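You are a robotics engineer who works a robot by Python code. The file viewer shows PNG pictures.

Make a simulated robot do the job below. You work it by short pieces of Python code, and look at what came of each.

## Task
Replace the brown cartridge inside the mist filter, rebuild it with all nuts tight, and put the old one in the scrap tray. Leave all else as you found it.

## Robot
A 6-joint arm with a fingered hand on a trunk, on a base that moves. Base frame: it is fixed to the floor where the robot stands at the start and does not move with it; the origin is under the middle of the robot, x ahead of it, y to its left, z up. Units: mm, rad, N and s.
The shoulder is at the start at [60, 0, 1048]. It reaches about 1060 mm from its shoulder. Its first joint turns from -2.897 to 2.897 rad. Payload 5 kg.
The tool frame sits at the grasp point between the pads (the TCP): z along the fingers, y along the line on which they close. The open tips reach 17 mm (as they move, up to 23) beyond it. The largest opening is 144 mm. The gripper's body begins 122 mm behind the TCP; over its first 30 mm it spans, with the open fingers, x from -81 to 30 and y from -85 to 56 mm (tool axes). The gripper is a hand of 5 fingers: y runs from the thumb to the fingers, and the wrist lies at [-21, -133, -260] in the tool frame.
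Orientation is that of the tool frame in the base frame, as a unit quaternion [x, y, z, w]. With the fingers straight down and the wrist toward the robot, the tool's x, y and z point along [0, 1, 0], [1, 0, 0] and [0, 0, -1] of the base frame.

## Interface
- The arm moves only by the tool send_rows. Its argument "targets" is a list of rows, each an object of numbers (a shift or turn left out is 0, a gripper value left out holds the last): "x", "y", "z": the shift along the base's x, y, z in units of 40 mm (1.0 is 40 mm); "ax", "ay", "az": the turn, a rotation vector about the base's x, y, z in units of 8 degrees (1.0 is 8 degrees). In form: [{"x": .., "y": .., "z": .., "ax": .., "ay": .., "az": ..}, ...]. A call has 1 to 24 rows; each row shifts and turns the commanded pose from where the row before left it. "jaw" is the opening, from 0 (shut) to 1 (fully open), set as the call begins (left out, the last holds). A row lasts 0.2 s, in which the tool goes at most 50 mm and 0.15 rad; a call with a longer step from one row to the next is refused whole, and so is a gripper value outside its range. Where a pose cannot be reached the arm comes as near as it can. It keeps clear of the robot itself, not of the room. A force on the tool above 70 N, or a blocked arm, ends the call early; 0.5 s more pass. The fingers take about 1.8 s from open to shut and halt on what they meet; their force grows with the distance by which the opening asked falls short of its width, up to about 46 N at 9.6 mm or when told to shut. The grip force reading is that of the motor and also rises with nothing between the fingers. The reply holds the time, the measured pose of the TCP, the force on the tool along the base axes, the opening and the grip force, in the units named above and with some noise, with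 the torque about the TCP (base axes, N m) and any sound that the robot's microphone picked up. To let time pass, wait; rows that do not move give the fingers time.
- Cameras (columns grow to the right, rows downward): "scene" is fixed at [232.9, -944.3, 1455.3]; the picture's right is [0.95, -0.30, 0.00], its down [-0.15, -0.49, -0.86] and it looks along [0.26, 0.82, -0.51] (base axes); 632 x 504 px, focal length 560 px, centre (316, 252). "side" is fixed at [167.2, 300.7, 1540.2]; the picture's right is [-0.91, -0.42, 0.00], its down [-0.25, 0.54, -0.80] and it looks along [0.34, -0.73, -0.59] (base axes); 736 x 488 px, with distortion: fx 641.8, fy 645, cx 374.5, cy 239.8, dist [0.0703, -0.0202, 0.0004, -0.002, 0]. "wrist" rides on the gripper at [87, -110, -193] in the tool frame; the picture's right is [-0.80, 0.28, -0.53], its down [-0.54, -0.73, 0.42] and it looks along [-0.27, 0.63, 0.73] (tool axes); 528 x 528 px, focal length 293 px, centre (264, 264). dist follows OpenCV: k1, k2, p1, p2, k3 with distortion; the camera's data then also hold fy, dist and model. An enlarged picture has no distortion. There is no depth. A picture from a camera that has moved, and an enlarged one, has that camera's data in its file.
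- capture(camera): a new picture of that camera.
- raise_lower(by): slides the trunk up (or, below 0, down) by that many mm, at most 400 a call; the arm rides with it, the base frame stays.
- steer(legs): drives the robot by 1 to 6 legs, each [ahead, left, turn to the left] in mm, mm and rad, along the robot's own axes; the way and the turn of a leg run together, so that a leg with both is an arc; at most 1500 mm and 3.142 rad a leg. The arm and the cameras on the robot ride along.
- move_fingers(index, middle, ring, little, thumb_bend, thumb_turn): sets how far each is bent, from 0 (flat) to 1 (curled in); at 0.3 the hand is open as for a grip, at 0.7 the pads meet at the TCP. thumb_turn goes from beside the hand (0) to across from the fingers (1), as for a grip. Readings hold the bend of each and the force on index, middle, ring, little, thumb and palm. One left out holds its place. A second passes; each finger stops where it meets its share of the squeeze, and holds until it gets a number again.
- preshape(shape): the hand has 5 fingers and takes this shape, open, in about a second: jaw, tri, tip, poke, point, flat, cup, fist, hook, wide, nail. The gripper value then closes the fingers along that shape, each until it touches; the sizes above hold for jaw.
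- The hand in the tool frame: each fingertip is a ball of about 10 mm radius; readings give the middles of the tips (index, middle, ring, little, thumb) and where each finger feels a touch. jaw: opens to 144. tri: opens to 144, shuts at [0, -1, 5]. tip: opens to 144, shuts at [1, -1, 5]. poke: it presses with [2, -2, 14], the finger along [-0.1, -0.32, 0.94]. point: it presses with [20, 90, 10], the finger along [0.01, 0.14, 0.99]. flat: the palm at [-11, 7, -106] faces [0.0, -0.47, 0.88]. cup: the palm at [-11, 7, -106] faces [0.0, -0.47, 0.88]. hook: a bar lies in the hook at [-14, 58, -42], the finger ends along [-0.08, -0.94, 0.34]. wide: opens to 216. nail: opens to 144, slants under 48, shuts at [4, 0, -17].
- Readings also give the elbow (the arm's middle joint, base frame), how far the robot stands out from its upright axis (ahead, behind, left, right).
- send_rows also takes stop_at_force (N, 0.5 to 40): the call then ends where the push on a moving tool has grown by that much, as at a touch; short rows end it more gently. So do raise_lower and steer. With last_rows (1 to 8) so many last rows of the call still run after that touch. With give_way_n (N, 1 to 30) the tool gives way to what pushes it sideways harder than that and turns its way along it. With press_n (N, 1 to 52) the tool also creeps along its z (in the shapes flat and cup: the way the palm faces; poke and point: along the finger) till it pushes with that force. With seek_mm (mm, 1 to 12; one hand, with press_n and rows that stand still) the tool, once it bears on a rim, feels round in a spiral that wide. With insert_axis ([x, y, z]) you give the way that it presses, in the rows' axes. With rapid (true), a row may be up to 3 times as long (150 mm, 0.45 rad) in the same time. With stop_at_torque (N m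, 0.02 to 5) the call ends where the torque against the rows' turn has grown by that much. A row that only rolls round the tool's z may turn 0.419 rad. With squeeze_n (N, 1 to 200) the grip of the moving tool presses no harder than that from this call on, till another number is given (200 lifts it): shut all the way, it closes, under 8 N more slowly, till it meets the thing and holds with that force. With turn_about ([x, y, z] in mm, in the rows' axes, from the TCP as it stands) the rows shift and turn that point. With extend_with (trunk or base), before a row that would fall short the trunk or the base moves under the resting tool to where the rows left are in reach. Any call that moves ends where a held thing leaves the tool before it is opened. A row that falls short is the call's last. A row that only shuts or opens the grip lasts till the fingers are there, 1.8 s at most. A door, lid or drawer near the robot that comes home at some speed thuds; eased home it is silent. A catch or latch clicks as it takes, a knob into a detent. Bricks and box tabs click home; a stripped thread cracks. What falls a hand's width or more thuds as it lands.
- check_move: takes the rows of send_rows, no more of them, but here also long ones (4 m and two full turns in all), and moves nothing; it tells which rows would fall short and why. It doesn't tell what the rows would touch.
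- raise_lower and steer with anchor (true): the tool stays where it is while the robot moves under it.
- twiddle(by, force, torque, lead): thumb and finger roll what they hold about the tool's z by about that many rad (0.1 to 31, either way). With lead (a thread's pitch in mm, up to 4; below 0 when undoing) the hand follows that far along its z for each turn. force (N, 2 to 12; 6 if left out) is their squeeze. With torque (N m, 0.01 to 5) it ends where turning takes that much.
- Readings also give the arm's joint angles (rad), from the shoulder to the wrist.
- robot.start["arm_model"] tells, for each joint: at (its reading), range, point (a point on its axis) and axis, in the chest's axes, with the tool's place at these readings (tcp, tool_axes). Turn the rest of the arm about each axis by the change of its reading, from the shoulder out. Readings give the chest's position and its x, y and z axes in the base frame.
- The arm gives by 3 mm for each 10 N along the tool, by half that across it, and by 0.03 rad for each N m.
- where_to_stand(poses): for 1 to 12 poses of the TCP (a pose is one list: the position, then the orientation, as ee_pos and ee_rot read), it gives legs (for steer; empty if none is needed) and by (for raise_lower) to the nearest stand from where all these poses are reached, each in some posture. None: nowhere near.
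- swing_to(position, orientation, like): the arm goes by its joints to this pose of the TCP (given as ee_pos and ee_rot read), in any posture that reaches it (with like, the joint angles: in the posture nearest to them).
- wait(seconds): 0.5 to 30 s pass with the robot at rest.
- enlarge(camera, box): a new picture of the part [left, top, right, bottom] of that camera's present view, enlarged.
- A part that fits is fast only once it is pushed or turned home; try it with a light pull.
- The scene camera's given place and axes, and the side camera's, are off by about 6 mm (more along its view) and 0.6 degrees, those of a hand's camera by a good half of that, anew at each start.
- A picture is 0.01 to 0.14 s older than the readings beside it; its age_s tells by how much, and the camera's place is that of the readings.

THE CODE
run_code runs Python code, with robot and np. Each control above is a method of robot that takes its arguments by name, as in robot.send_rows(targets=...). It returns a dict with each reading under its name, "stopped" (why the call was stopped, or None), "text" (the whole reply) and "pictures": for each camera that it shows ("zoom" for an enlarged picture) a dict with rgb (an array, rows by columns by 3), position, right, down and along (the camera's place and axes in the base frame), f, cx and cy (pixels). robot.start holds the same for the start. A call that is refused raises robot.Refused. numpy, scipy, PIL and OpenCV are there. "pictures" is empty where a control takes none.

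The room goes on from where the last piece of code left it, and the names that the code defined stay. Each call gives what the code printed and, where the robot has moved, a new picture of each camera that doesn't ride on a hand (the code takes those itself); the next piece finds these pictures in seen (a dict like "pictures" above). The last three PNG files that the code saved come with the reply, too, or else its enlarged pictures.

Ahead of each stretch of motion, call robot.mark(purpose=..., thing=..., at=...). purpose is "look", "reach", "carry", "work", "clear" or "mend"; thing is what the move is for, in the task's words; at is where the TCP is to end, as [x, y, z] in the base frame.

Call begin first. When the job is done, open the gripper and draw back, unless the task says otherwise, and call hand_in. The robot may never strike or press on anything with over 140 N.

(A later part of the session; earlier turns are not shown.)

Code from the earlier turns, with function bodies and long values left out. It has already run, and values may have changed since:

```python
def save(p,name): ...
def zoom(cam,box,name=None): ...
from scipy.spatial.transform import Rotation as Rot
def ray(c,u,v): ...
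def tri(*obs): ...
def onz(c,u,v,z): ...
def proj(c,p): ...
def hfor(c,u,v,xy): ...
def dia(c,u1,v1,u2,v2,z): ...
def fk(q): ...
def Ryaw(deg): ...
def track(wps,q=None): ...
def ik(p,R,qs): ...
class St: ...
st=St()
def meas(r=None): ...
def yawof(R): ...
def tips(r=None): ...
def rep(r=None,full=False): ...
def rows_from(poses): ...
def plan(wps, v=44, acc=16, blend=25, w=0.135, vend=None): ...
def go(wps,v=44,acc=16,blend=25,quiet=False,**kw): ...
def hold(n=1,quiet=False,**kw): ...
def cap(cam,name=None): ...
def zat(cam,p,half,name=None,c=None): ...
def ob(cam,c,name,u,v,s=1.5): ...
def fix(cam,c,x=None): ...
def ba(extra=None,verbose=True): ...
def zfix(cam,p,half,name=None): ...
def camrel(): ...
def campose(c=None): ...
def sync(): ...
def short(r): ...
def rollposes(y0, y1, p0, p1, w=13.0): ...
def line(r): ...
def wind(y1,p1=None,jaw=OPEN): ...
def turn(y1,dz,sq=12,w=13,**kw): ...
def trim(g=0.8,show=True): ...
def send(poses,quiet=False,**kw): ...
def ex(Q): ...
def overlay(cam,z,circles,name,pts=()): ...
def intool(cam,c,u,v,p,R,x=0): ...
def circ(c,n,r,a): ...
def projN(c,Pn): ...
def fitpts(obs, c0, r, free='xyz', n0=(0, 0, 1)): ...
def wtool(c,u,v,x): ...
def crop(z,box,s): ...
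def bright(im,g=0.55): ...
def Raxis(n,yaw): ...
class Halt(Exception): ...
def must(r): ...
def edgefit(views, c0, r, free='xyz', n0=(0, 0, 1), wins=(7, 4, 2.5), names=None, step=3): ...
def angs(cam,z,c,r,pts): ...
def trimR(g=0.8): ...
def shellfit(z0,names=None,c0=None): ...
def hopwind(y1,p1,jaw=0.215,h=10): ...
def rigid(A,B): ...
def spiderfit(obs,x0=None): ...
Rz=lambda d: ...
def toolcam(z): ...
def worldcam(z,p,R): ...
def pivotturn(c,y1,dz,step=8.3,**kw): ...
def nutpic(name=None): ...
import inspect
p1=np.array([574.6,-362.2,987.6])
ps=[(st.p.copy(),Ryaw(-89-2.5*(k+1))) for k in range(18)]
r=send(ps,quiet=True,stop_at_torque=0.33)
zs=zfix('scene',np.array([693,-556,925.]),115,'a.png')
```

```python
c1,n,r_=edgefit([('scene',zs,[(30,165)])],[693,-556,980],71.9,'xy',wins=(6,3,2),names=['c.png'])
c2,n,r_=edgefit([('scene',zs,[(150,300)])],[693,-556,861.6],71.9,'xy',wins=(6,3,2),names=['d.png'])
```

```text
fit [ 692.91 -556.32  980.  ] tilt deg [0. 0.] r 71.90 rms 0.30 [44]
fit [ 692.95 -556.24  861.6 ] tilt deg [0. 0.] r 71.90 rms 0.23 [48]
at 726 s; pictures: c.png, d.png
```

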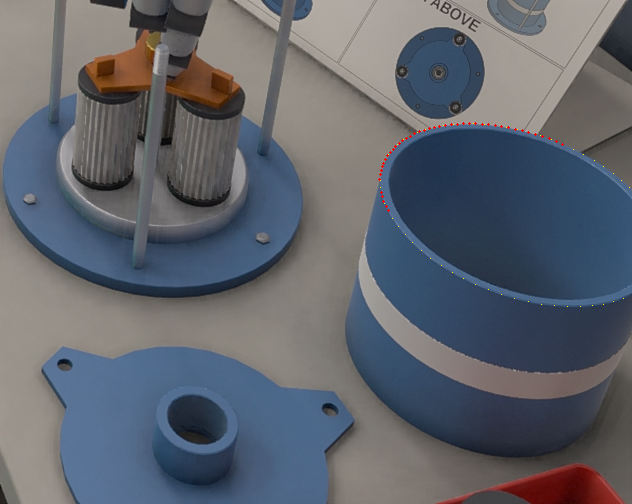

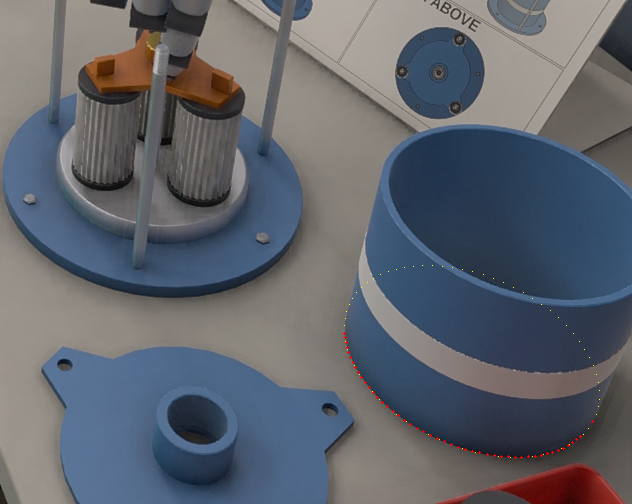

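```python
SC=np.array([692.9,-556.3,980.]); Rg=Ryaw(-33)
G=SC+3*Rg[:,0]-15*Rg[:,1]+[0,0,-13.5]; print(G)
robot.mark(purpose="clear",thing="brass nut",at=[575,-363,1088])
p0=st.p.copy()
r=must(send([(p0,st.R.copy()),(p0+[0,0,4],Ryaw(-114))],quiet=True,jaw=0.2)); line(r)
robot.mark(purpose="reach",thing="shell",at=G.tolist())
r=must(go([([575,-363,1030],-105),([575,-363,1092],-80),([630,-456,1092],-50),([G[0],G[1],1025],-33)],blend=[20,25,45]))
r=robot.preshape(shape='wide'); st.r=r; short(r)
print(campose()[0],st.p)
```

```text
[ 681.95 -545.61  966.5 ]
  t=727.5 [ 577.  -364.8  990.6] yaw -114.7 F [0.4, -0.3, 0.1] T [-0.03, 0.01, -0.01] w 30.2 ff 0.0 0.0 
t=730.8 pos [ 685.5 -548.2 1024.2] cmd [ 681.95 -545.61 1025.  ] yaw -33.3 tilt [-0.26  0.25] F [0.7, -0.3, 0.0] T [0.01, 0.01, -0.01] w 30.1 ff [0.0, 0.1, 0.0, 0.0, 0.0, 0.1]  
clock: 731.7; ee_pos: [683.5, -548.6, 1022.4]; wrist_force: [0.0, -0.2, -0.7]; torque: [-0.04, -0.02, 0.02]; width: 213.1; finger forces: [0.1, 0.0, 0.1, 0.0, 0.0, 0.0] | yaw -33.3 tilt [-0.01  0.26] | stopped None
[ 683.98 -550.46 1023.44] [ 681.95 -545.61 1025.  ]
at 732 s; pictures: scene, side
```

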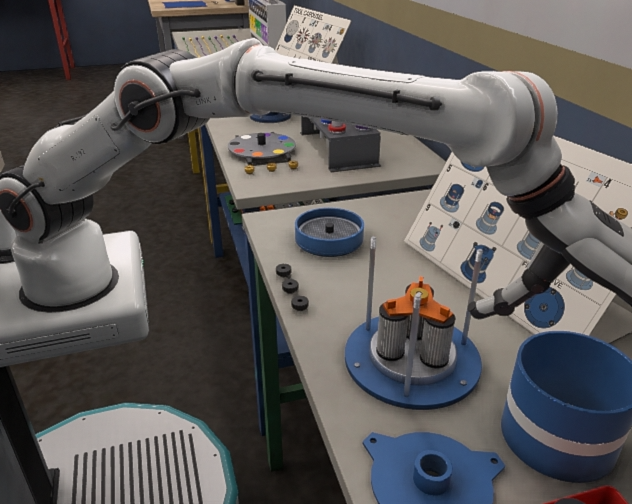

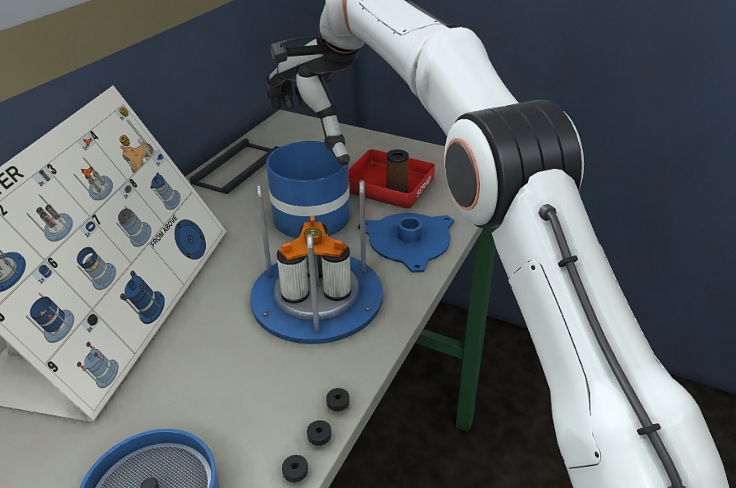

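```python
zfix('side',np.array([574.7,-362.3,945.]),75,'a.png')
zfix('scene',np.array([574.7,-362.3,945.]),80,'b.png')
w=cap('wrist','c.png')
print(st.r['fingertips'])
```

```text
[[5.7, 116.4, -22.8], [-15.8, 110.5, -20.4], [-41.8, 110.7, -24.7], [-68.3, 105.1, -46.8], [-0.9, -118.2, -21.5]]
at 732 s; pictures: a.png, b.png, c.png
```

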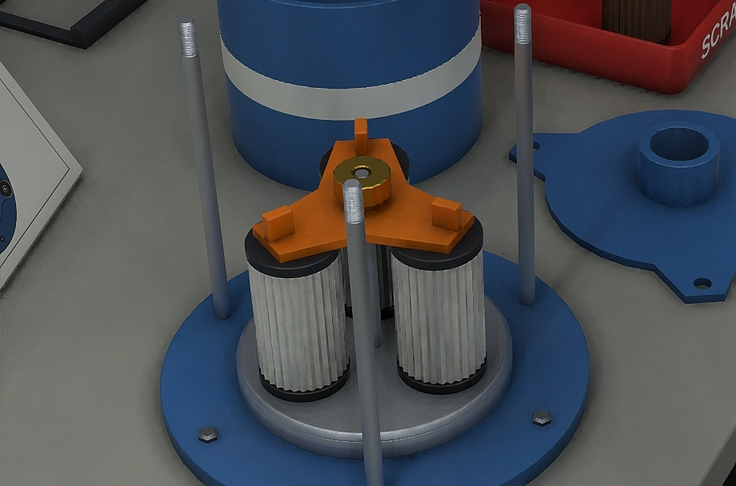

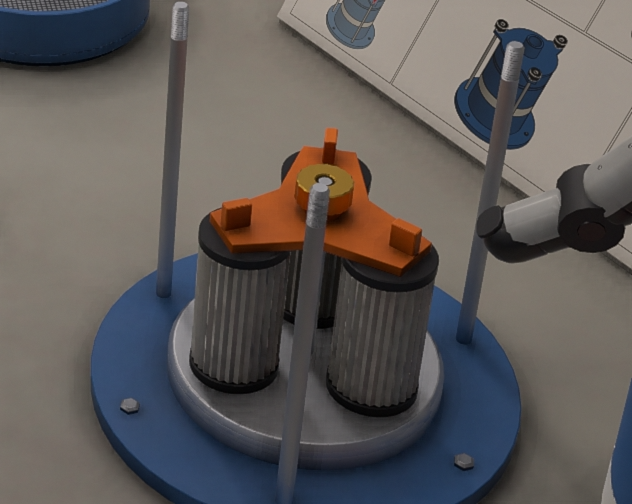

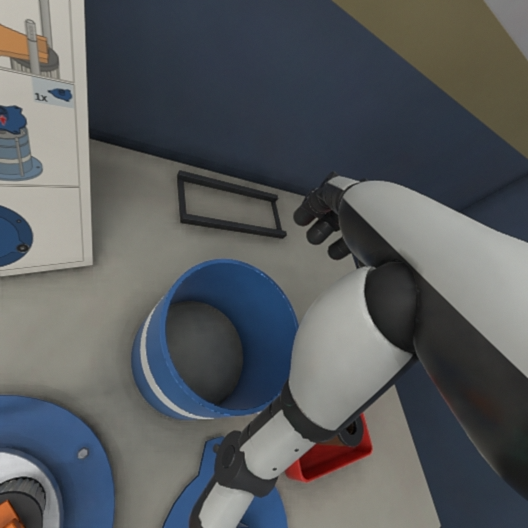

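```python
trim(0.9)
r=must(go([(G+4*Rg[:,1]+[0,0,28],-33),(G+2*Rg[:,1]+[0,0,8],-33),(G,-33)],v=24,acc=8,blend=10,jaw=0.84))
print(r['fingertips'], campose()[0], G)
```

```text
trim [ 1.79 -3.92 -2.08]
t=733.8 pos [ 681.6 -543.2  966.9] cmd [ 681.95 -545.61  966.5 ] yaw -33.5 tilt [-0.21  0.15] F [-0.4, -0.4, 0.1] T [-0.03, 0.01, 0.0] w 181.2 ff [0.0, 0.1, 0.0, 0.0, 0.1, 0.0]  
[[8.3, 101.1, -7.4], [-14.9, 100.7, -6.5], [-38.4, 101.2, -11.9], [-61.8, 97.7, -39.5], [-0.4, -101.7, -9.2]] [ 681.69 -544.92  966.34] [ 681.95 -545.61  966.5 ]
at 734 s; pictures: scene, side
```

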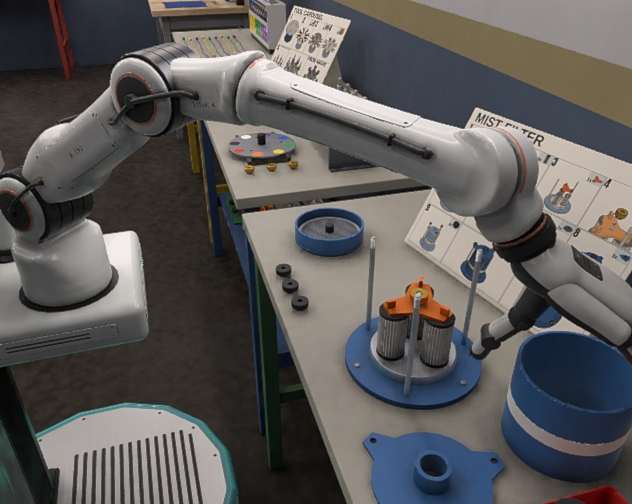

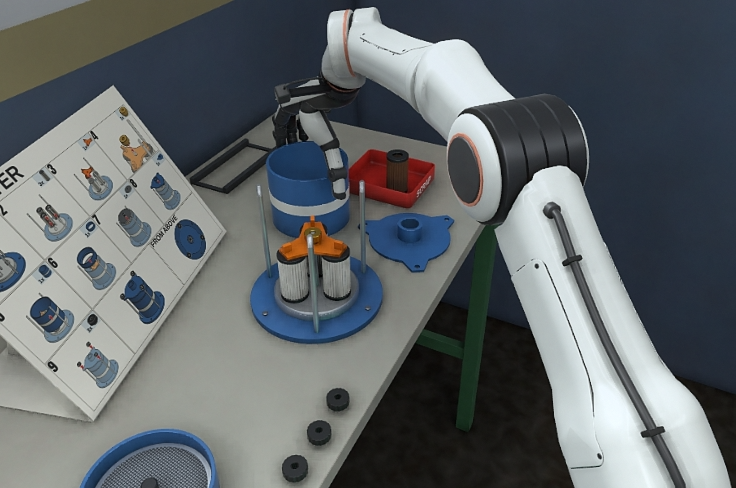

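```python
r=must(hold(8,quiet=True,jaw=0.45,squeeze_n=23)); short(r); print(r['fingertips'])
zs=zfix('scene',np.array([693,-556,925.]),115,'a.png')
zd=zfix('side',np.array([693,-556,935.]),100,'b.png')
c2,n,r_=edgefit([('scene',zs,[(150,300)])],[693,-556,861.6],71.9,'xy',wins=(12,6,3,2))
```

```text
clock: 736.8; ee_pos: [680.1, -543.3, 970.3]; wrist_force: [-3.3, 2.4, 3.8]; mean force: [-1.09, 0.51, 1.58]; torque: [-0.02, -0.04, 0.03]; width: 146.7; finger forces: [13.2, 5.5, 0.0, 0.1, 21.8, 0.1]; touch: [[8.7, 81.7, -9.4], [-13.9, 80.4, 0.4], -, -, [1.4, -60.6, -10.0]]; joints allow a turn about the tool's z of: [1.047, -0.524] | yaw -33.4 tilt [0.1  0.05] | stopped None
[[9.2, 88.5, 0.2], [-14.9, 88.1, 1.7], [-39.3, 84.4, -0.2], [-61.4, 81.7, -27.6], [0.0, -71.3, 6.0]]
fit [ 687.95 -552.58  861.6 ] tilt deg [0. 0.] r 71.90 rms 0.26 [49]
at 737 s; pictures: scene, side, a.png, b.png
```

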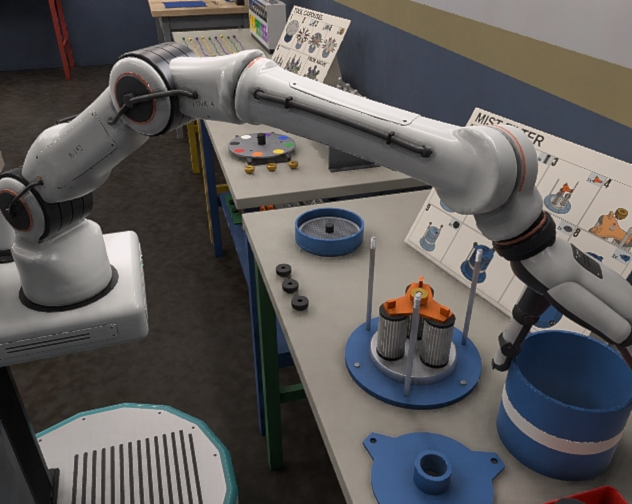

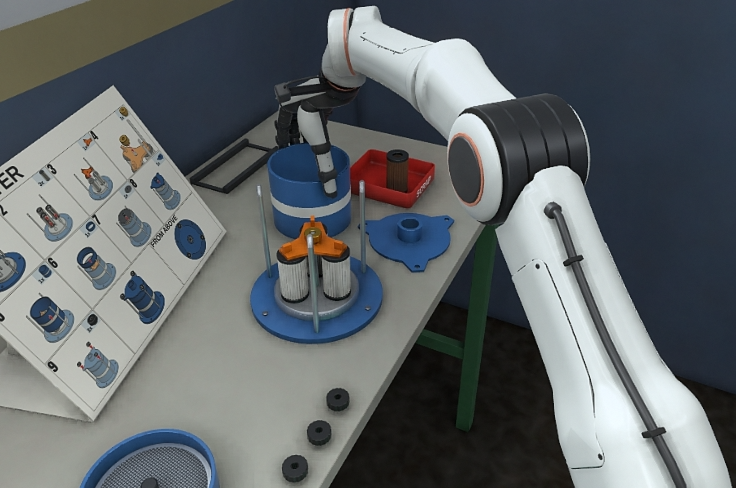

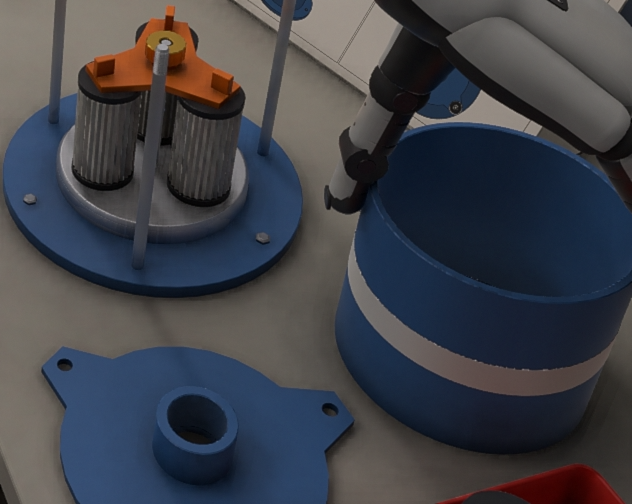

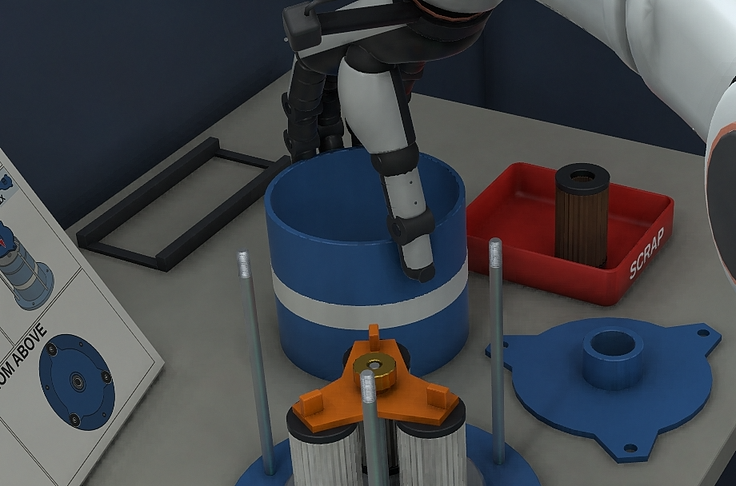

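```python
robot.mark(purpose="carry",thing="shell",at=[565,-353,976])
r=must(go([(st.p+[0,0,14],None)],v=8,acc=4,quiet=True)); short(r); print(r['fingertips'])
def shellpose(c0,names=None,wins=(8,4,2.5),arcs=((150,300),(45,195)),free='xyzab',half=115):
    c0=np.array(c0,float)
    zs=zfix('scene',c0+[0,0,50],half); zd=zfix('side',c0+[0,0,50],half)
    return edgefit([('scene',zs,[arcs[0]]),('side',zd,[arcs[1]])],c0,71.9,free,wins=wins,names=names)
c,n,_=shellpose([688,-552.6,861.6+meas()[0][2]-970.3+2],['a.png','b.png'],arcs=((150,300),(50,175)))
print(meas()[0]-c)
```

```text
clock: 738.1; ee_pos: [681.7, -543.3, 982.6]; wrist_force: [-0.4, 0.6, -6.8]; torque: [0.06, 0.02, -0.01]; width: 146.7; finger forces: [13.9, 5.6, 0.4, 0.0, 20.1, 0.0]; touch: [[9.3, 81.0, -10.1], [-13.3, 80.8, 1.2], [-34.7, 75.4, -0.2], -, [2.0, -60.3, -10.5]]; joints allow a turn about the tool's z of: [1.047, -0.524] | yaw -33.4 tilt [-0.16  0.3 ] | stopped None
[[9.2, 89.8, -0.5], [-16.7, 88.6, 1.1], [-39.4, 82.8, -0.1], [-61.4, 81.7, -27.6], [0.0, -71.3, 6.0]]
fit [ 690.44 -550.53  872.53] tilt deg [-0.27 -1.1 ] r 71.90 rms 0.22 [51, 31]
[ -8.74   7.23 110.07]
at 738 s; pictures: scene, side, a.png, b.png
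```

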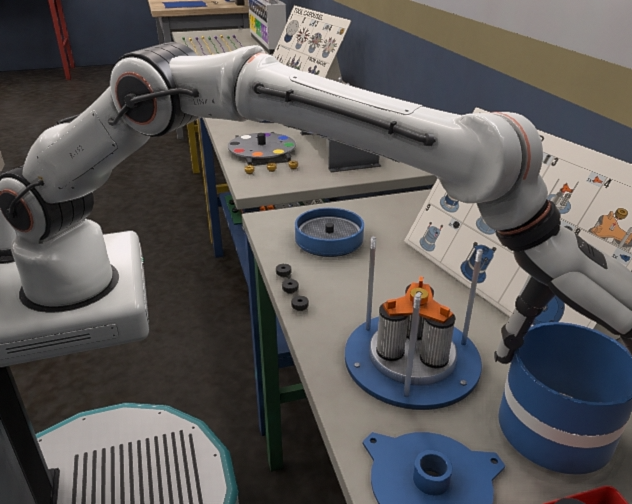

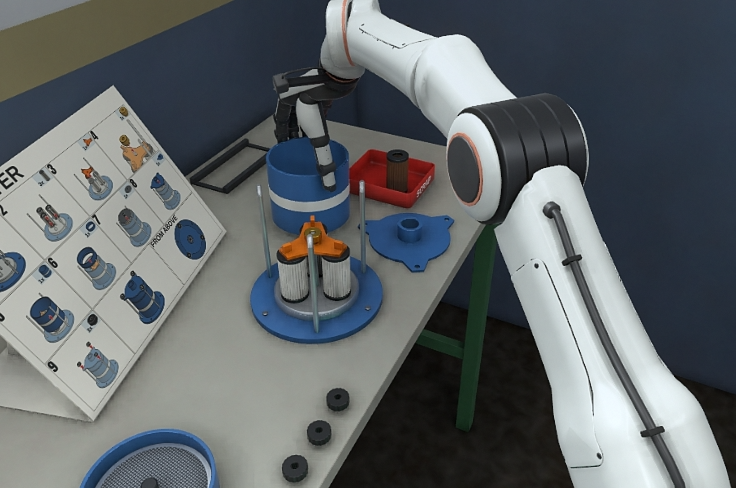

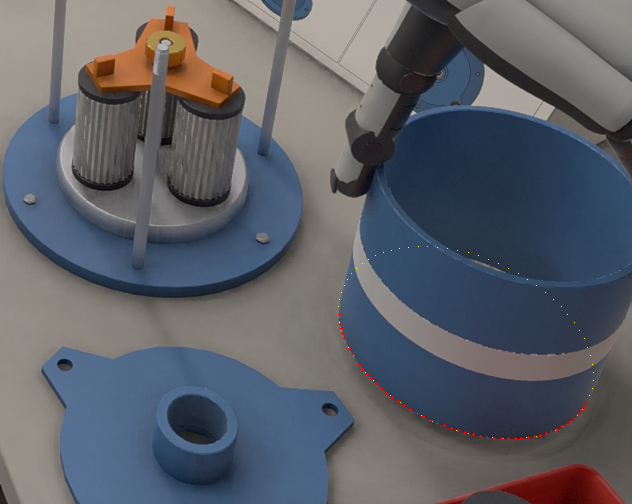

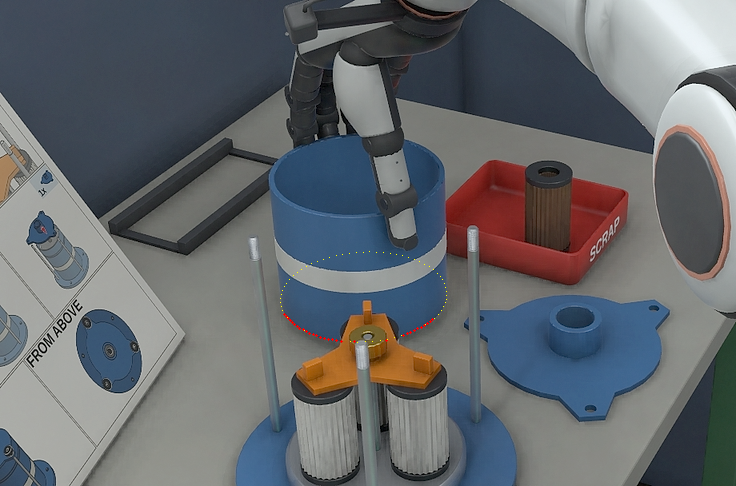

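```python
r=robot.wait(seconds=2); st.r=r; short(r); print(r['fingertips'])
c2,n2,_=shellpose(c,None,arcs=((150,300),(50,175)))
print(c2-c, meas()[0]-c2)
```

```text
clock: 740.1; ee_pos: [681.7, -543.3, 982.1]; wrist_force: [-0.4, 0.4, -6.3]; mean force: [-0.1, -0.19, -6.47]; torque: [0.05, 0.07, 0.01]; width: 146.7; finger forces: [14.2, 5.9, 0.1, 0.0, 19.7, 0.0]; touch: [[8.9, 81.3, -9.5], [-13.5, 80.4, 1.1], -, -, [2.6, -61.3, -10.3]] | yaw -33.4 tilt [-0.12  0.46] | stopped None
[[9.2, 89.8, -0.5], [-16.0, 89.1, 1.4], [-39.4, 82.8, -0.1], [-61.4, 81.7, -27.6], [0.0, -71.3, 6.0]]
fit [ 690.64 -549.83  872.57] tilt deg [-0.28 -1.21] r 71.90 rms 0.20 [51, 32]
[0.2  0.69 0.04] [ -8.94   6.53 109.53]
at 740 s; pictures: scene, side, 633_zoom.png, 635_zoom.png
```

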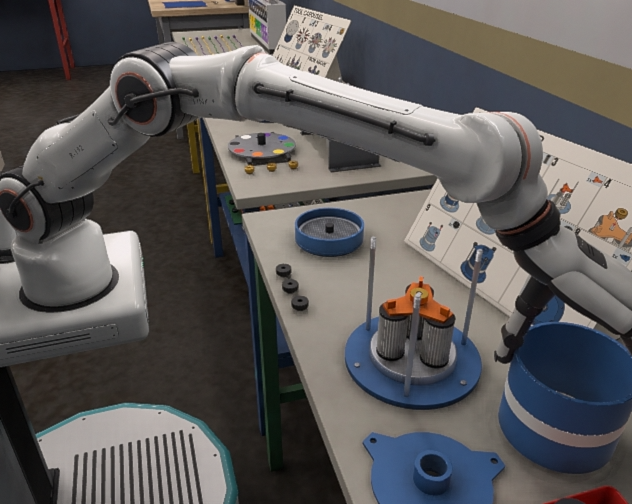

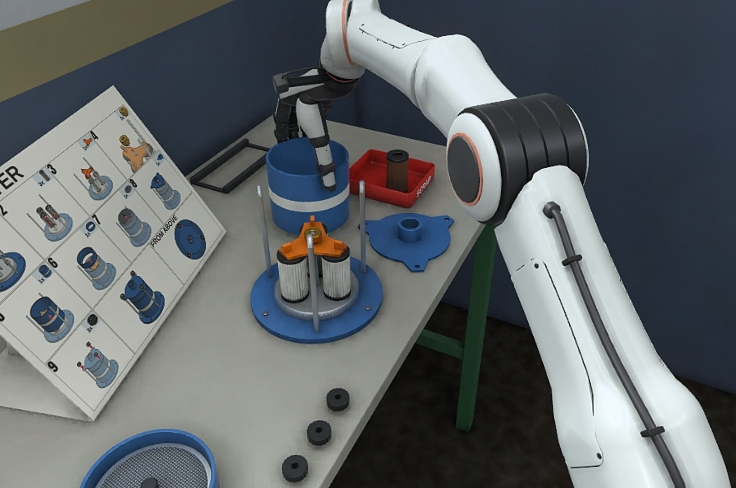

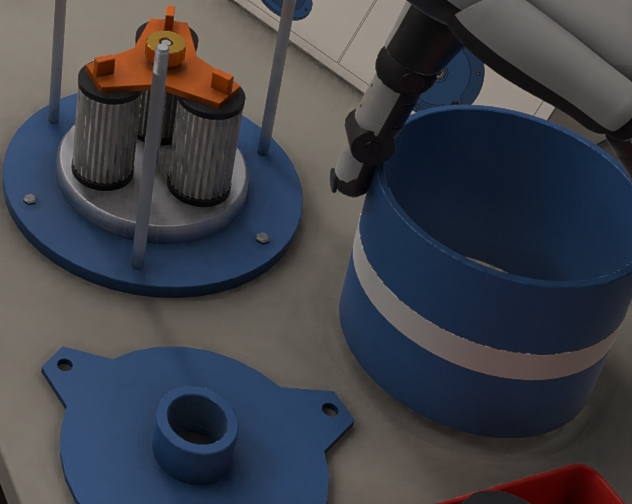

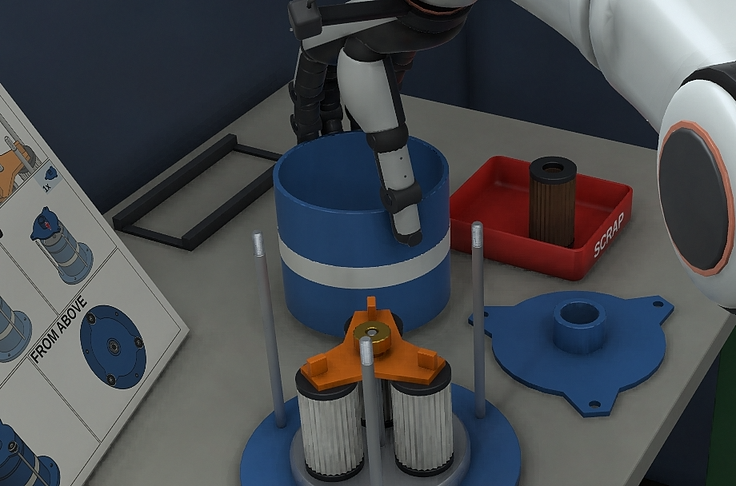

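```python
off=np.array([-8.9,6.7,109.8]); 
T0=np.array([574.9+off[0],-362.3+off[1],1166.])
trim(0.6)
dirv=np.r_[(st.p-T0)[:2],0]; s0=np.linalg.norm(dirv); dirv/=s0
wps=[(T0+dirv*(s0-9)+[0,0,1035-1166],-33),(T0+dirv*100,-33),(T0,-33)]
ps=plan(wps,v=26,acc=6,blend=30)
print(len(ps)); print(robot.check_move(targets=rows_from(ps))['text'][:300])
r=must(send(ps)); short(r); print(r['fingertips'])
c,n,_=shellpose(meas()[0]-off,['a.png','b.png'],arcs=((175,310),(45,195)))
print(meas()[0]-c)
```

```text
trim [0.19 1.57 1.1 ]
17
every row is in reach
fingertips at the last pose, as now bent (base frame): [[646.0, -397.0, 1168.0], [632.0, -416.0, 1166.0], [613.0, -433.0, 1167.0], [600.0, -450.0, 1195.0], [507.0, -315.0, 1161.0]]
t=743.9 pos [ 566.2 -354.3 1167.8] cmd [ 566.  -355.6 1166. ] yaw -33.5 tilt [-0.01  0.26] F [0.3, 0.1, -6.2] T [0.02, 0.05, 0.03] w 146.7 ff [14.9, 5.0, 0.3, 0.0, 19.7, 0.1]  
clock: 743.9; ee_pos: [566.2, -354.3, 1167.8]; wrist_force: [0.3, 0.1, -6.2]; torque: [0.02, 0.05, 0.03]; width: 146.7; finger forces: [14.9, 5.0, 0.3, 0.0, 19.7, 0.1]; touch: [[8.8, 81.7, -9.7], [-14.1, 81.9, 0.8], [-34.9, 75.0, -0.4], -, [2.1, -61.0, -9.7]]; joints allow a turn about the tool's z of: [1.745, -1.571] | yaw -33.5 tilt [-0.01  0.26] | stopped None
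[[7.5, 90.3, -1.1], [-16.0, 89.1, 1.4], [-39.4, 82.8, -0.1], [-61.4, 81.7, -27.6], [0.0, -71.3, 6.0]]
fit [ 575.65 -361.06 1056.62] tilt deg [-1.29 -1.11] r 71.90 rms 0.23 [46, 51]
[ -9.45   6.76 111.18]
at 744 s; pictures: scene, side, a.png, b.png
```

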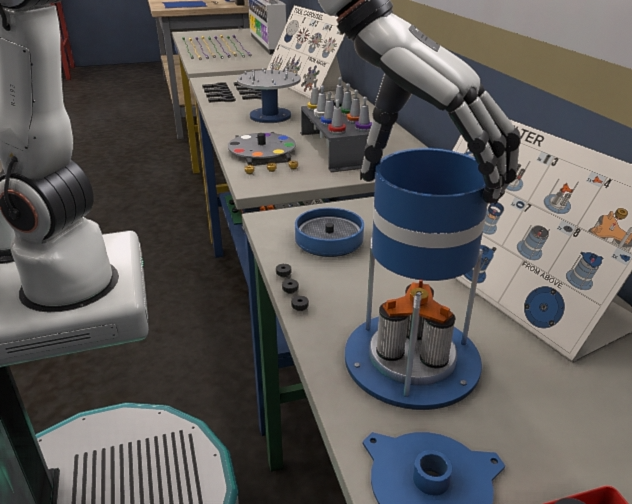

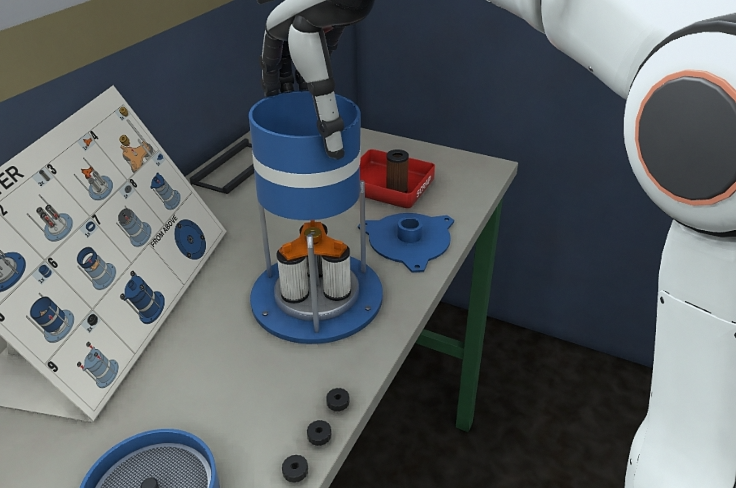

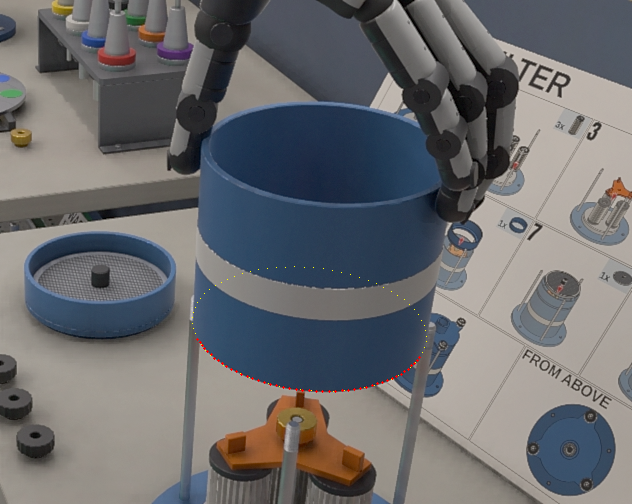

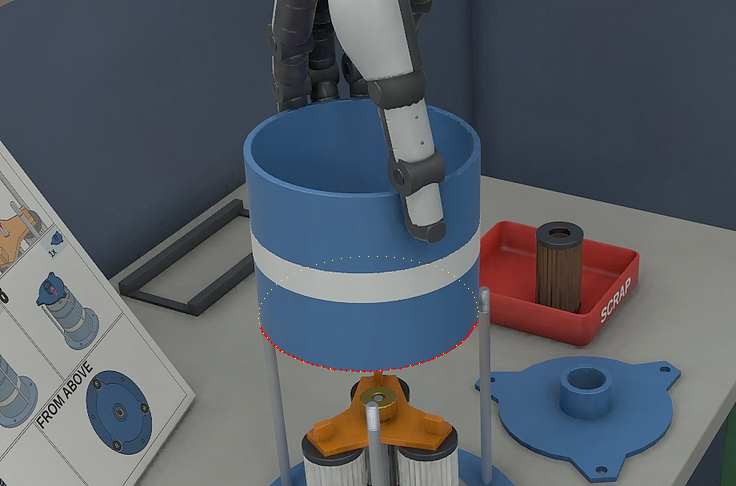

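```python
top0=c+n*118.5
zs=zfix('scene',top0,100); zd=zfix('side',top0,100)
ct,nt,_=edgefit([('scene',zs,[(20,125)]),('side',zd,[(190,275),(330,375)])],top0,71.9,'xyzab',n0=n,wins=(5,3,2),names=['a.png','b.png'])
print(ct-c, np.degrees((ct-c)[:2]/118.5))
```

```text
fit [ 574.15 -365.89 1173.89] tilt deg [-1.27 -1.19] r 71.90 rms 0.34 [29, 36]
[ -1.5   -4.82 117.27] [-0.72 -2.33]
at 744 s; pictures: a.png, b.png
```

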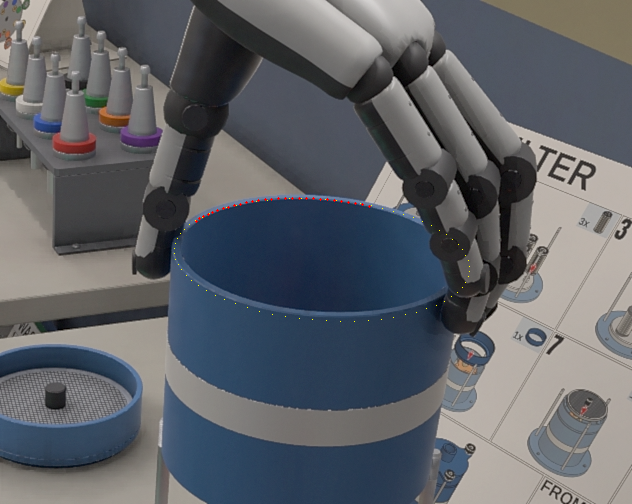

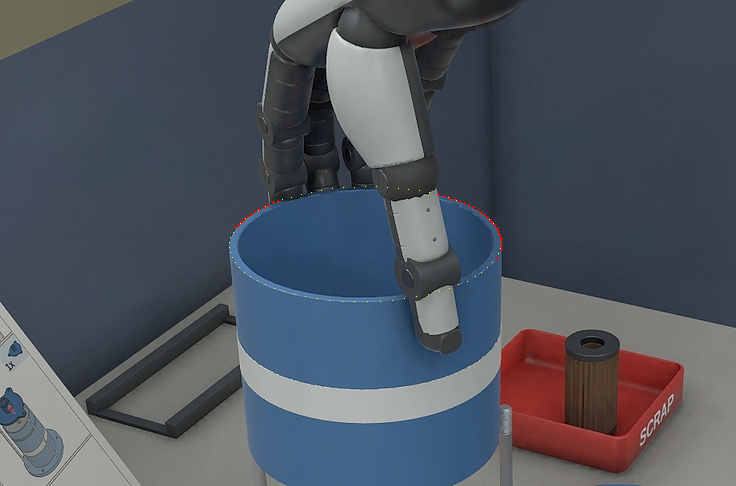

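```python
mid=c+n*60
zs=zfix('scene',mid,105); zd=zfix('side',mid,95)
res=[]
for h,nm in ((50.5,['a.png','b.png']),(68.5,None)):
    cb,nb,_=edgefit([('scene',zs,[(170,300)]),('side',zd,[(45,190)])],c+n*h,72.2,'xyzab',n0=n,wins=(6,3,2),names=nm); res.append(cb)
cb0,nb0,_=edgefit([('scene',zs,[(175,310)]),('side',zd,[(45,195)])],c,71.9,'xyzab',n0=n,wins=(3,2))
ct,nt,_=edgefit([('scene',zs,[(30,125)]),('side',zd,[(190,275),(330,375)])],c+n*118.8,71.9,'xyz',n0=n,wins=(2,1.5,1.5),names=['c.png'])
print(ct-cb0, np.degrees((ct-cb0)[:2]/118.5))
```

```text
fit [ 574.59 -362.22 1105.78] tilt deg [-1.13 -1.24] r 72.20 rms 0.14 [44, 49]
fit [ 574.5  -363.3  1126.06] tilt deg [-1.31 -0.75] r 72.20 rms 0.31 [44, 49]
fit [ 575.6  -361.08 1056.58] tilt deg [-1.23 -1.08] r 71.90 rms 0.22 [46, 51]
fit [ 572.73 -362.92 1175.27] tilt deg [-1.29 -1.11] r 71.90 rms 0.33 [27, 37]
[ -2.87  -1.84 118.69] [-1.39 -0.89]
at 744 s; pictures: a.png, b.png, c.png
```

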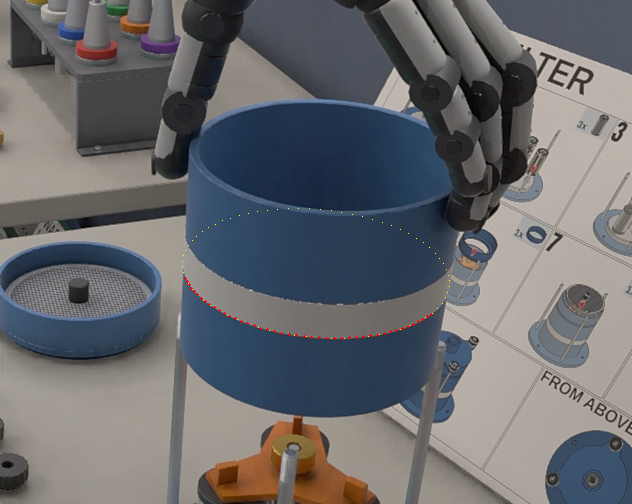

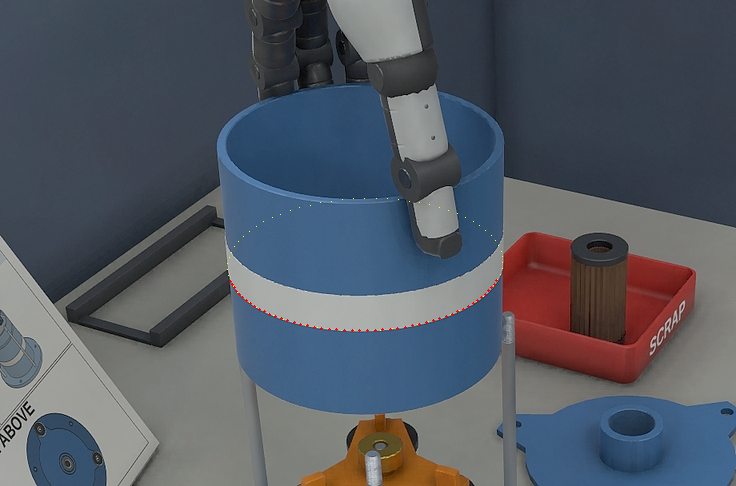

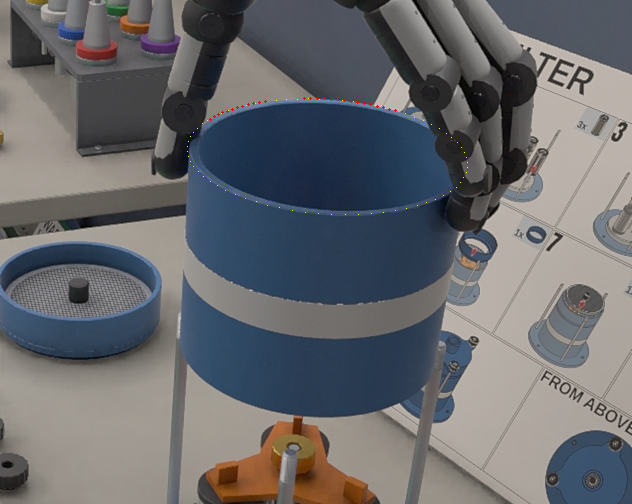

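```python
def placepose(c_now,n_now,c_t):
    n_now=np.array(n_now,float)/np.linalg.norm(n_now); ax=np.cross(n_now,[0,0,1.]); Rc=Rot.from_rotvec(ax).as_matrix()
    return np.array(c_t,float)+Rc@(st.p-np.array(c_now)), Rc@st.R
n_=np.array([np.radians(-1.25),np.radians(-1.05),1])
p1,R1=placepose(cb0,n_,[574.8,-362.3,1025]); p2,_=placepose(cb0,n_,[574.8,-362.3,893])
r=must(go([(p1,R1),(p2,R1)],v=20,acc=6,blend=12)); short(r)
c,n,_=shellpose([574.8,-362.3,893],['a.png','b.png'],arcs=((175,232),(45,195)),wins=(5,3,2),half=100)
print(meas()[0]-c)
```

```text
t=746.8 pos [ 567.7 -352.5 1003.2] cmd [ 567.59 -354.82 1002.49] yaw -33.4 tilt [-1.26 -0.81] F [-0.4, -0.2, -6.3] T [0.05, 0.04, 0.01] w 147.8 ff [15.1, 4.1, 0.5, 0.0, 19.4, 0.1]  
clock: 746.8; ee_pos: [567.7, -352.5, 1003.2]; wrist_force: [-0.4, -0.2, -6.3]; torque: [0.05, 0.04, 0.01]; width: 147.8; finger forces: [15.1, 4.1, 0.5, 0.0, 19.4, 0.1]; touch: [[9.8, 81.9, -9.2], [-12.7, 82.4, 2.1], [-33.6, 75.0, -0.5], -, [1.4, -59.5, -8.4]]; joints allow a turn about the tool's z of: [2.269, -1.92] | yaw -33.4 tilt [-1.26 -0.81] | stopped None
fit [ 575.71 -359.87  891.91] tilt deg [ 0.06 -1.55] r 71.90 rms 0.32 [19, 48]
[ -8.01   7.37 111.29]
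at 747 s; pictures: scene, side, a.png, b.png
```

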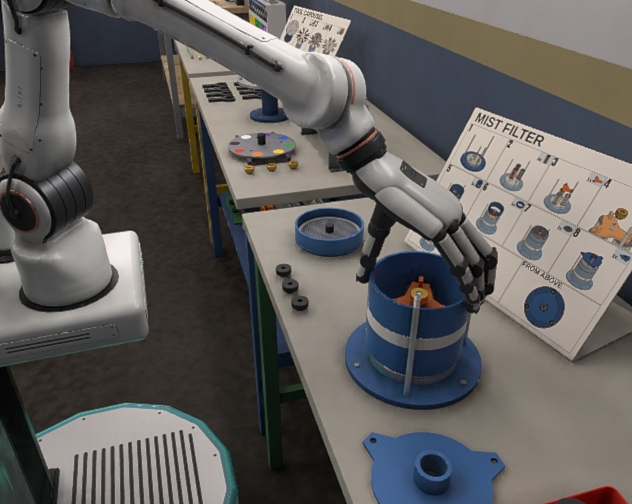

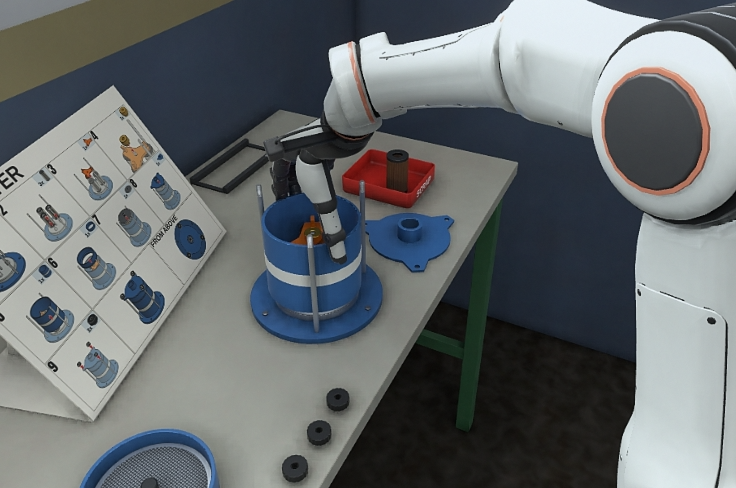

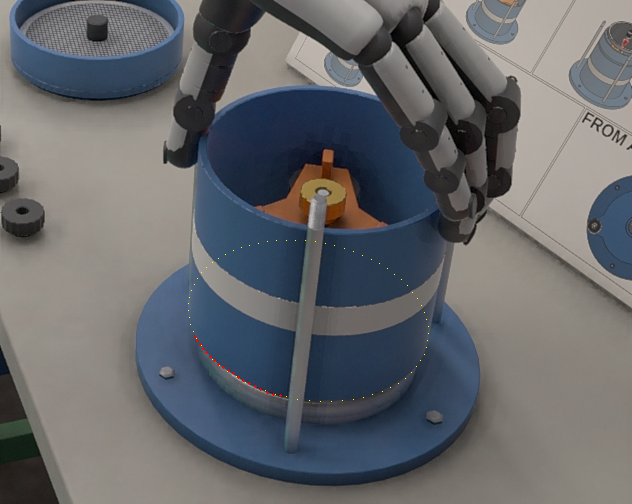

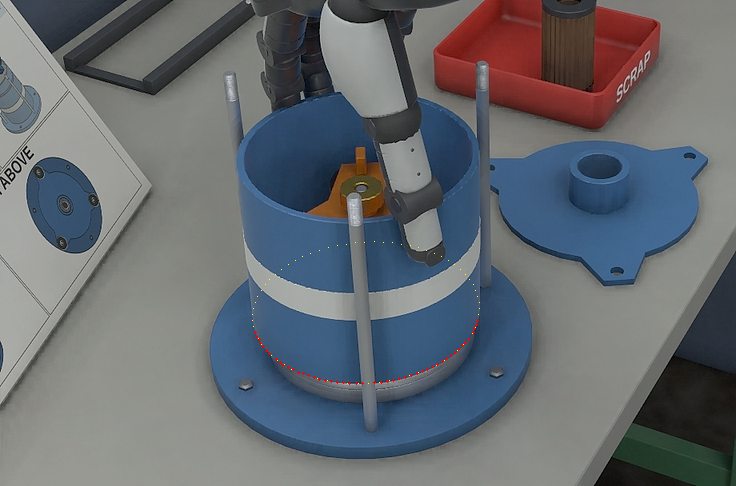

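```python
mid=c+[0,0,60]
zs=zfix('scene',mid,105); zd=zfix('side',mid,95)
A1=[('scene',zs,[(170,230),(248,295)]),('side',zd,[(45,100),(122,190)])]
cb,nb,_=edgefit(A1,c+[0,0,49.2],72.2,'xyzab',wins=(5,3,2),names=['a.png','b.png'])
cb2,nb2,_=edgefit(A1,c+[0,0,69.4],72.2,'xyzab',wins=(5,3,2))
cb0,nb0,_=edgefit([('scene',zs,[(185,232),(250,290)]),('side',zd,[(55,100),(122,170)])],c,71.9,'xyzab',wins=(3,2,2))
ct,nt,_=edgefit([('scene',zs,[(60,125)]),('side',zd,[(190,275),(345,385)])],cb+[0,0,69.3],71.9,'xyz',wins=(2,1.5,1.5),names=['c.png'])
print(ct-cb0, np.degrees((ct-cb0)[:2]/118.5))
```

```text
fit [ 575.22 -360.7   941.89] tilt deg [-0.37 -1.4 ] r 72.20 rms 0.13 [37, 42]
fit [ 575.3  -361.95  962.23] tilt deg [-0.48 -0.63] r 72.20 rms 0.25 [37, 42]
fit [ 576.26 -359.23  892.56] tilt deg [-0.96 -1.8 ] r 71.90 rms 0.44 [26, 32]
fit [ 574.71 -360.36 1011.25] tilt deg [0. 0.] r 71.90 rms 0.62 [18, 36]
[ -1.56  -1.13 118.68] [-0.75 -0.54]
at 747 s; pictures: a.png, b.png, c.png
```

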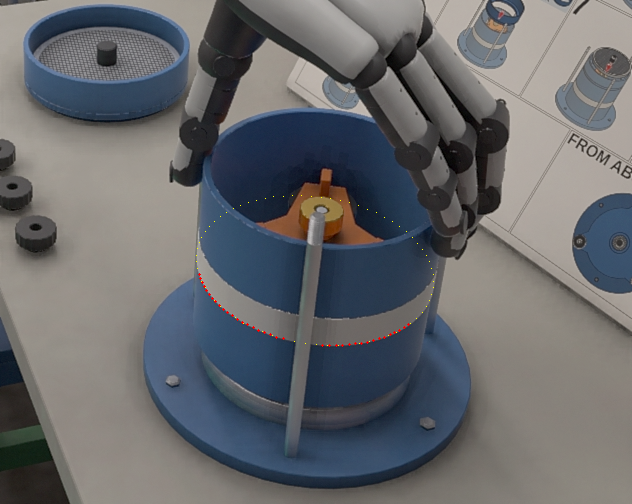

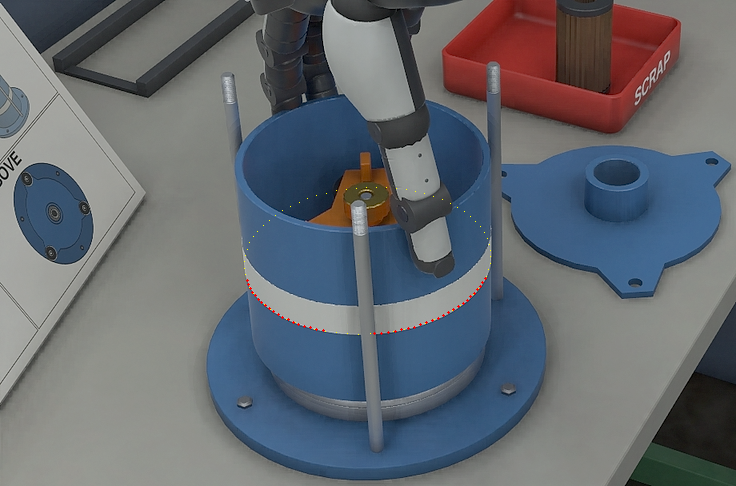

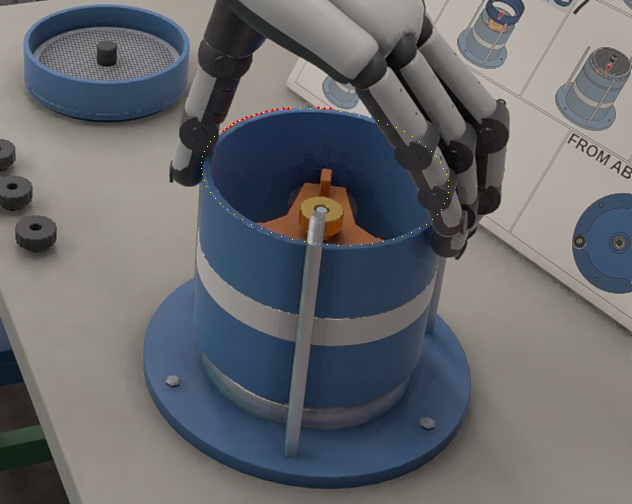

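```python
n_=np.array([np.radians(-0.5),np.radians(-0.9),1]); cn=np.array([575.8,-359.8,892.4])
p1,R1=placepose(cn,n_,[574.8,-362.3,888.5]); p2,_=placepose(cn,n_,[574.8,-362.3,868.5])
ps=[((st.p+p1)/2,Rot.from_rotvec(Rot.from_matrix(R1@st.R.T).as_rotvec()/2).as_matrix()@st.R),(p1,R1)]+[(p1+(p2-p1)*(k+1)/8,R1) for k in range(8)]
r=send(ps,stop_at_force=7); short(r)
mid=np.array([574.8,-362.3,931])
zs=zfix('scene',mid,105); zd=zfix('side',mid,95)
A1=[('scene',zs,[(170,230),(248,295)]),('side',zd,[(45,100),(122,190)])]
cb,nb,_=edgefit(A1,[574.8,-362.3,meas()[0][2]-111+49.2],72.2,'xyzab',wins=(6,3,2),names=['a.png','b.png'])
```

```text
t=749.0 pos [ 566.8 -353.6  981.6] cmd [ 567.55 -355.59  978.56] yaw -33.5 tilt [-1.44 -1.68] F [-0.3, 0.0, -3.6] T [-0.02, -0.09, -0.02] w 147.6 ff [15.1, 4.2, 0.0, 0.0, 19.8, 0.2]  
clock: 749.0; ee_pos: [566.8, -353.6, 981.6]; wrist_force: [-0.3, 0.0, -3.6]; torque: [-0.02, -0.09, -0.02]; width: 147.6; finger forces: [15.1, 4.2, 0.0, 0.0, 19.8, 0.2]; touch: [[9.1, 82.8, -8.9], [-12.7, 82.1, -0.1], -, -, [2.0, -59.4, -8.8]]; joints allow a turn about the tool's z of: [0.0, 0.0] | yaw -33.5 tilt [-1.44 -1.68] | stopped None
fit [ 576.02 -362.71  920.3 ] tilt deg [-0.02 -0.15] r 72.20 rms 0.15 [37, 42]
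at 749 s; pictures: scene, side, a.png, b.png
```

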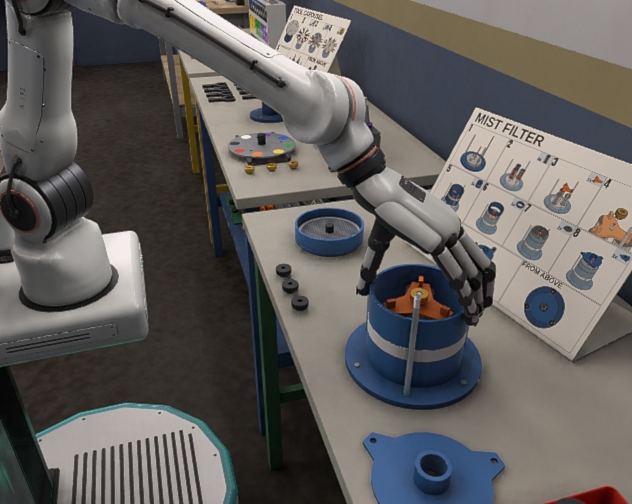

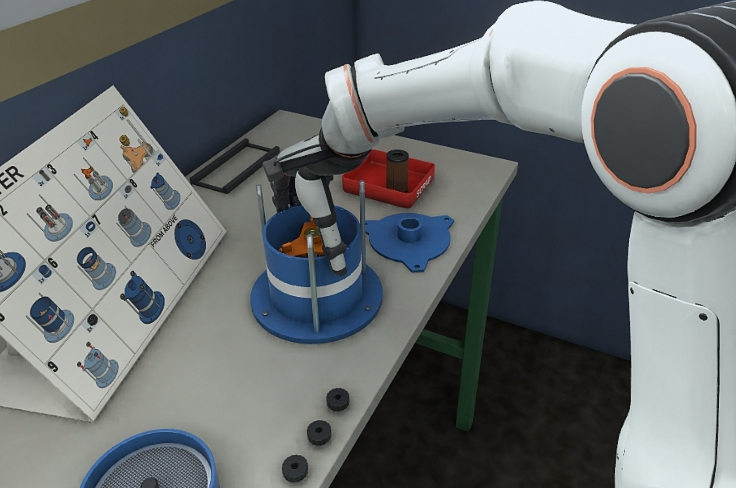

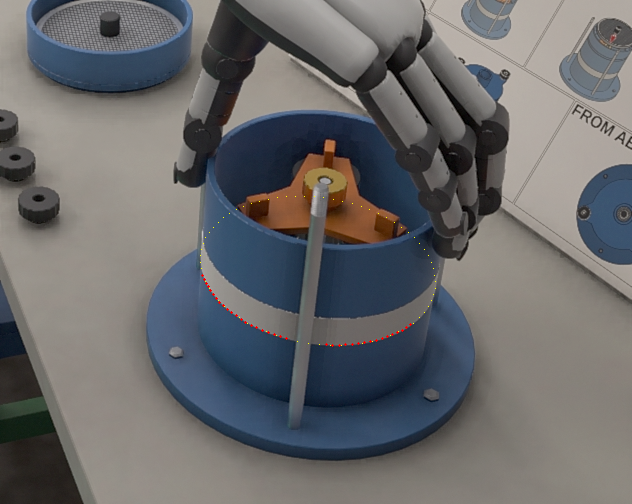

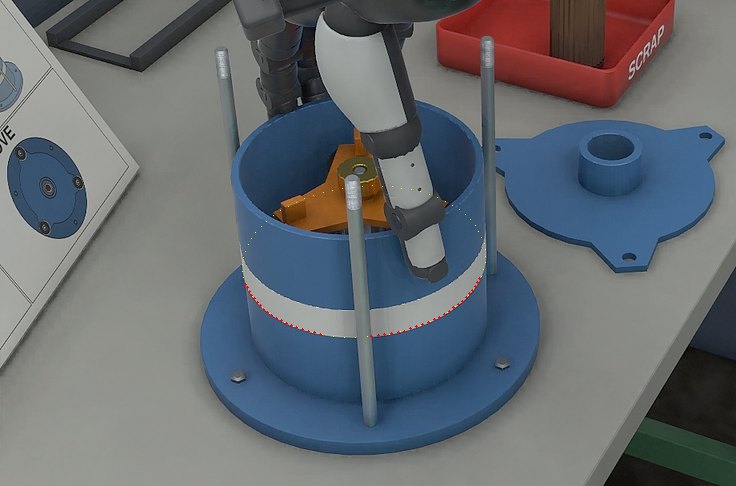

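```python
print(st.r['joint angles'], [j['range'] for j in robot.start['arm_model']['joints']] if 'joints' in robot.start['arm_model'] else robot.start['arm_model'].keys())
RC=np.array([570.3,22.9,902.])
zs=zfix('scene',RC-[0,0,15],90); zd=zfix('side',RC-[0,0,15],90)
cr,nr,_=edgefit([('scene',zs,[(10,170)]),('side',zd,[(190,350)])],RC,71.5,'xyz',wins=(4,2.5,2),names=['a.png','b.png'])
```

```text
[0.637, 0.178, 0.0, 1.85, -0.141, 0.545, -0.201] dict_keys(['at', 'range', 'point', 'axis', 'slides', 'tcp', 'tool_axes'])
fit [571.48  21.73 899.81] tilt deg [0. 0.] r 71.50 rms 0.44 [36, 49]
at 749 s; pictures: a.png, b.png
```

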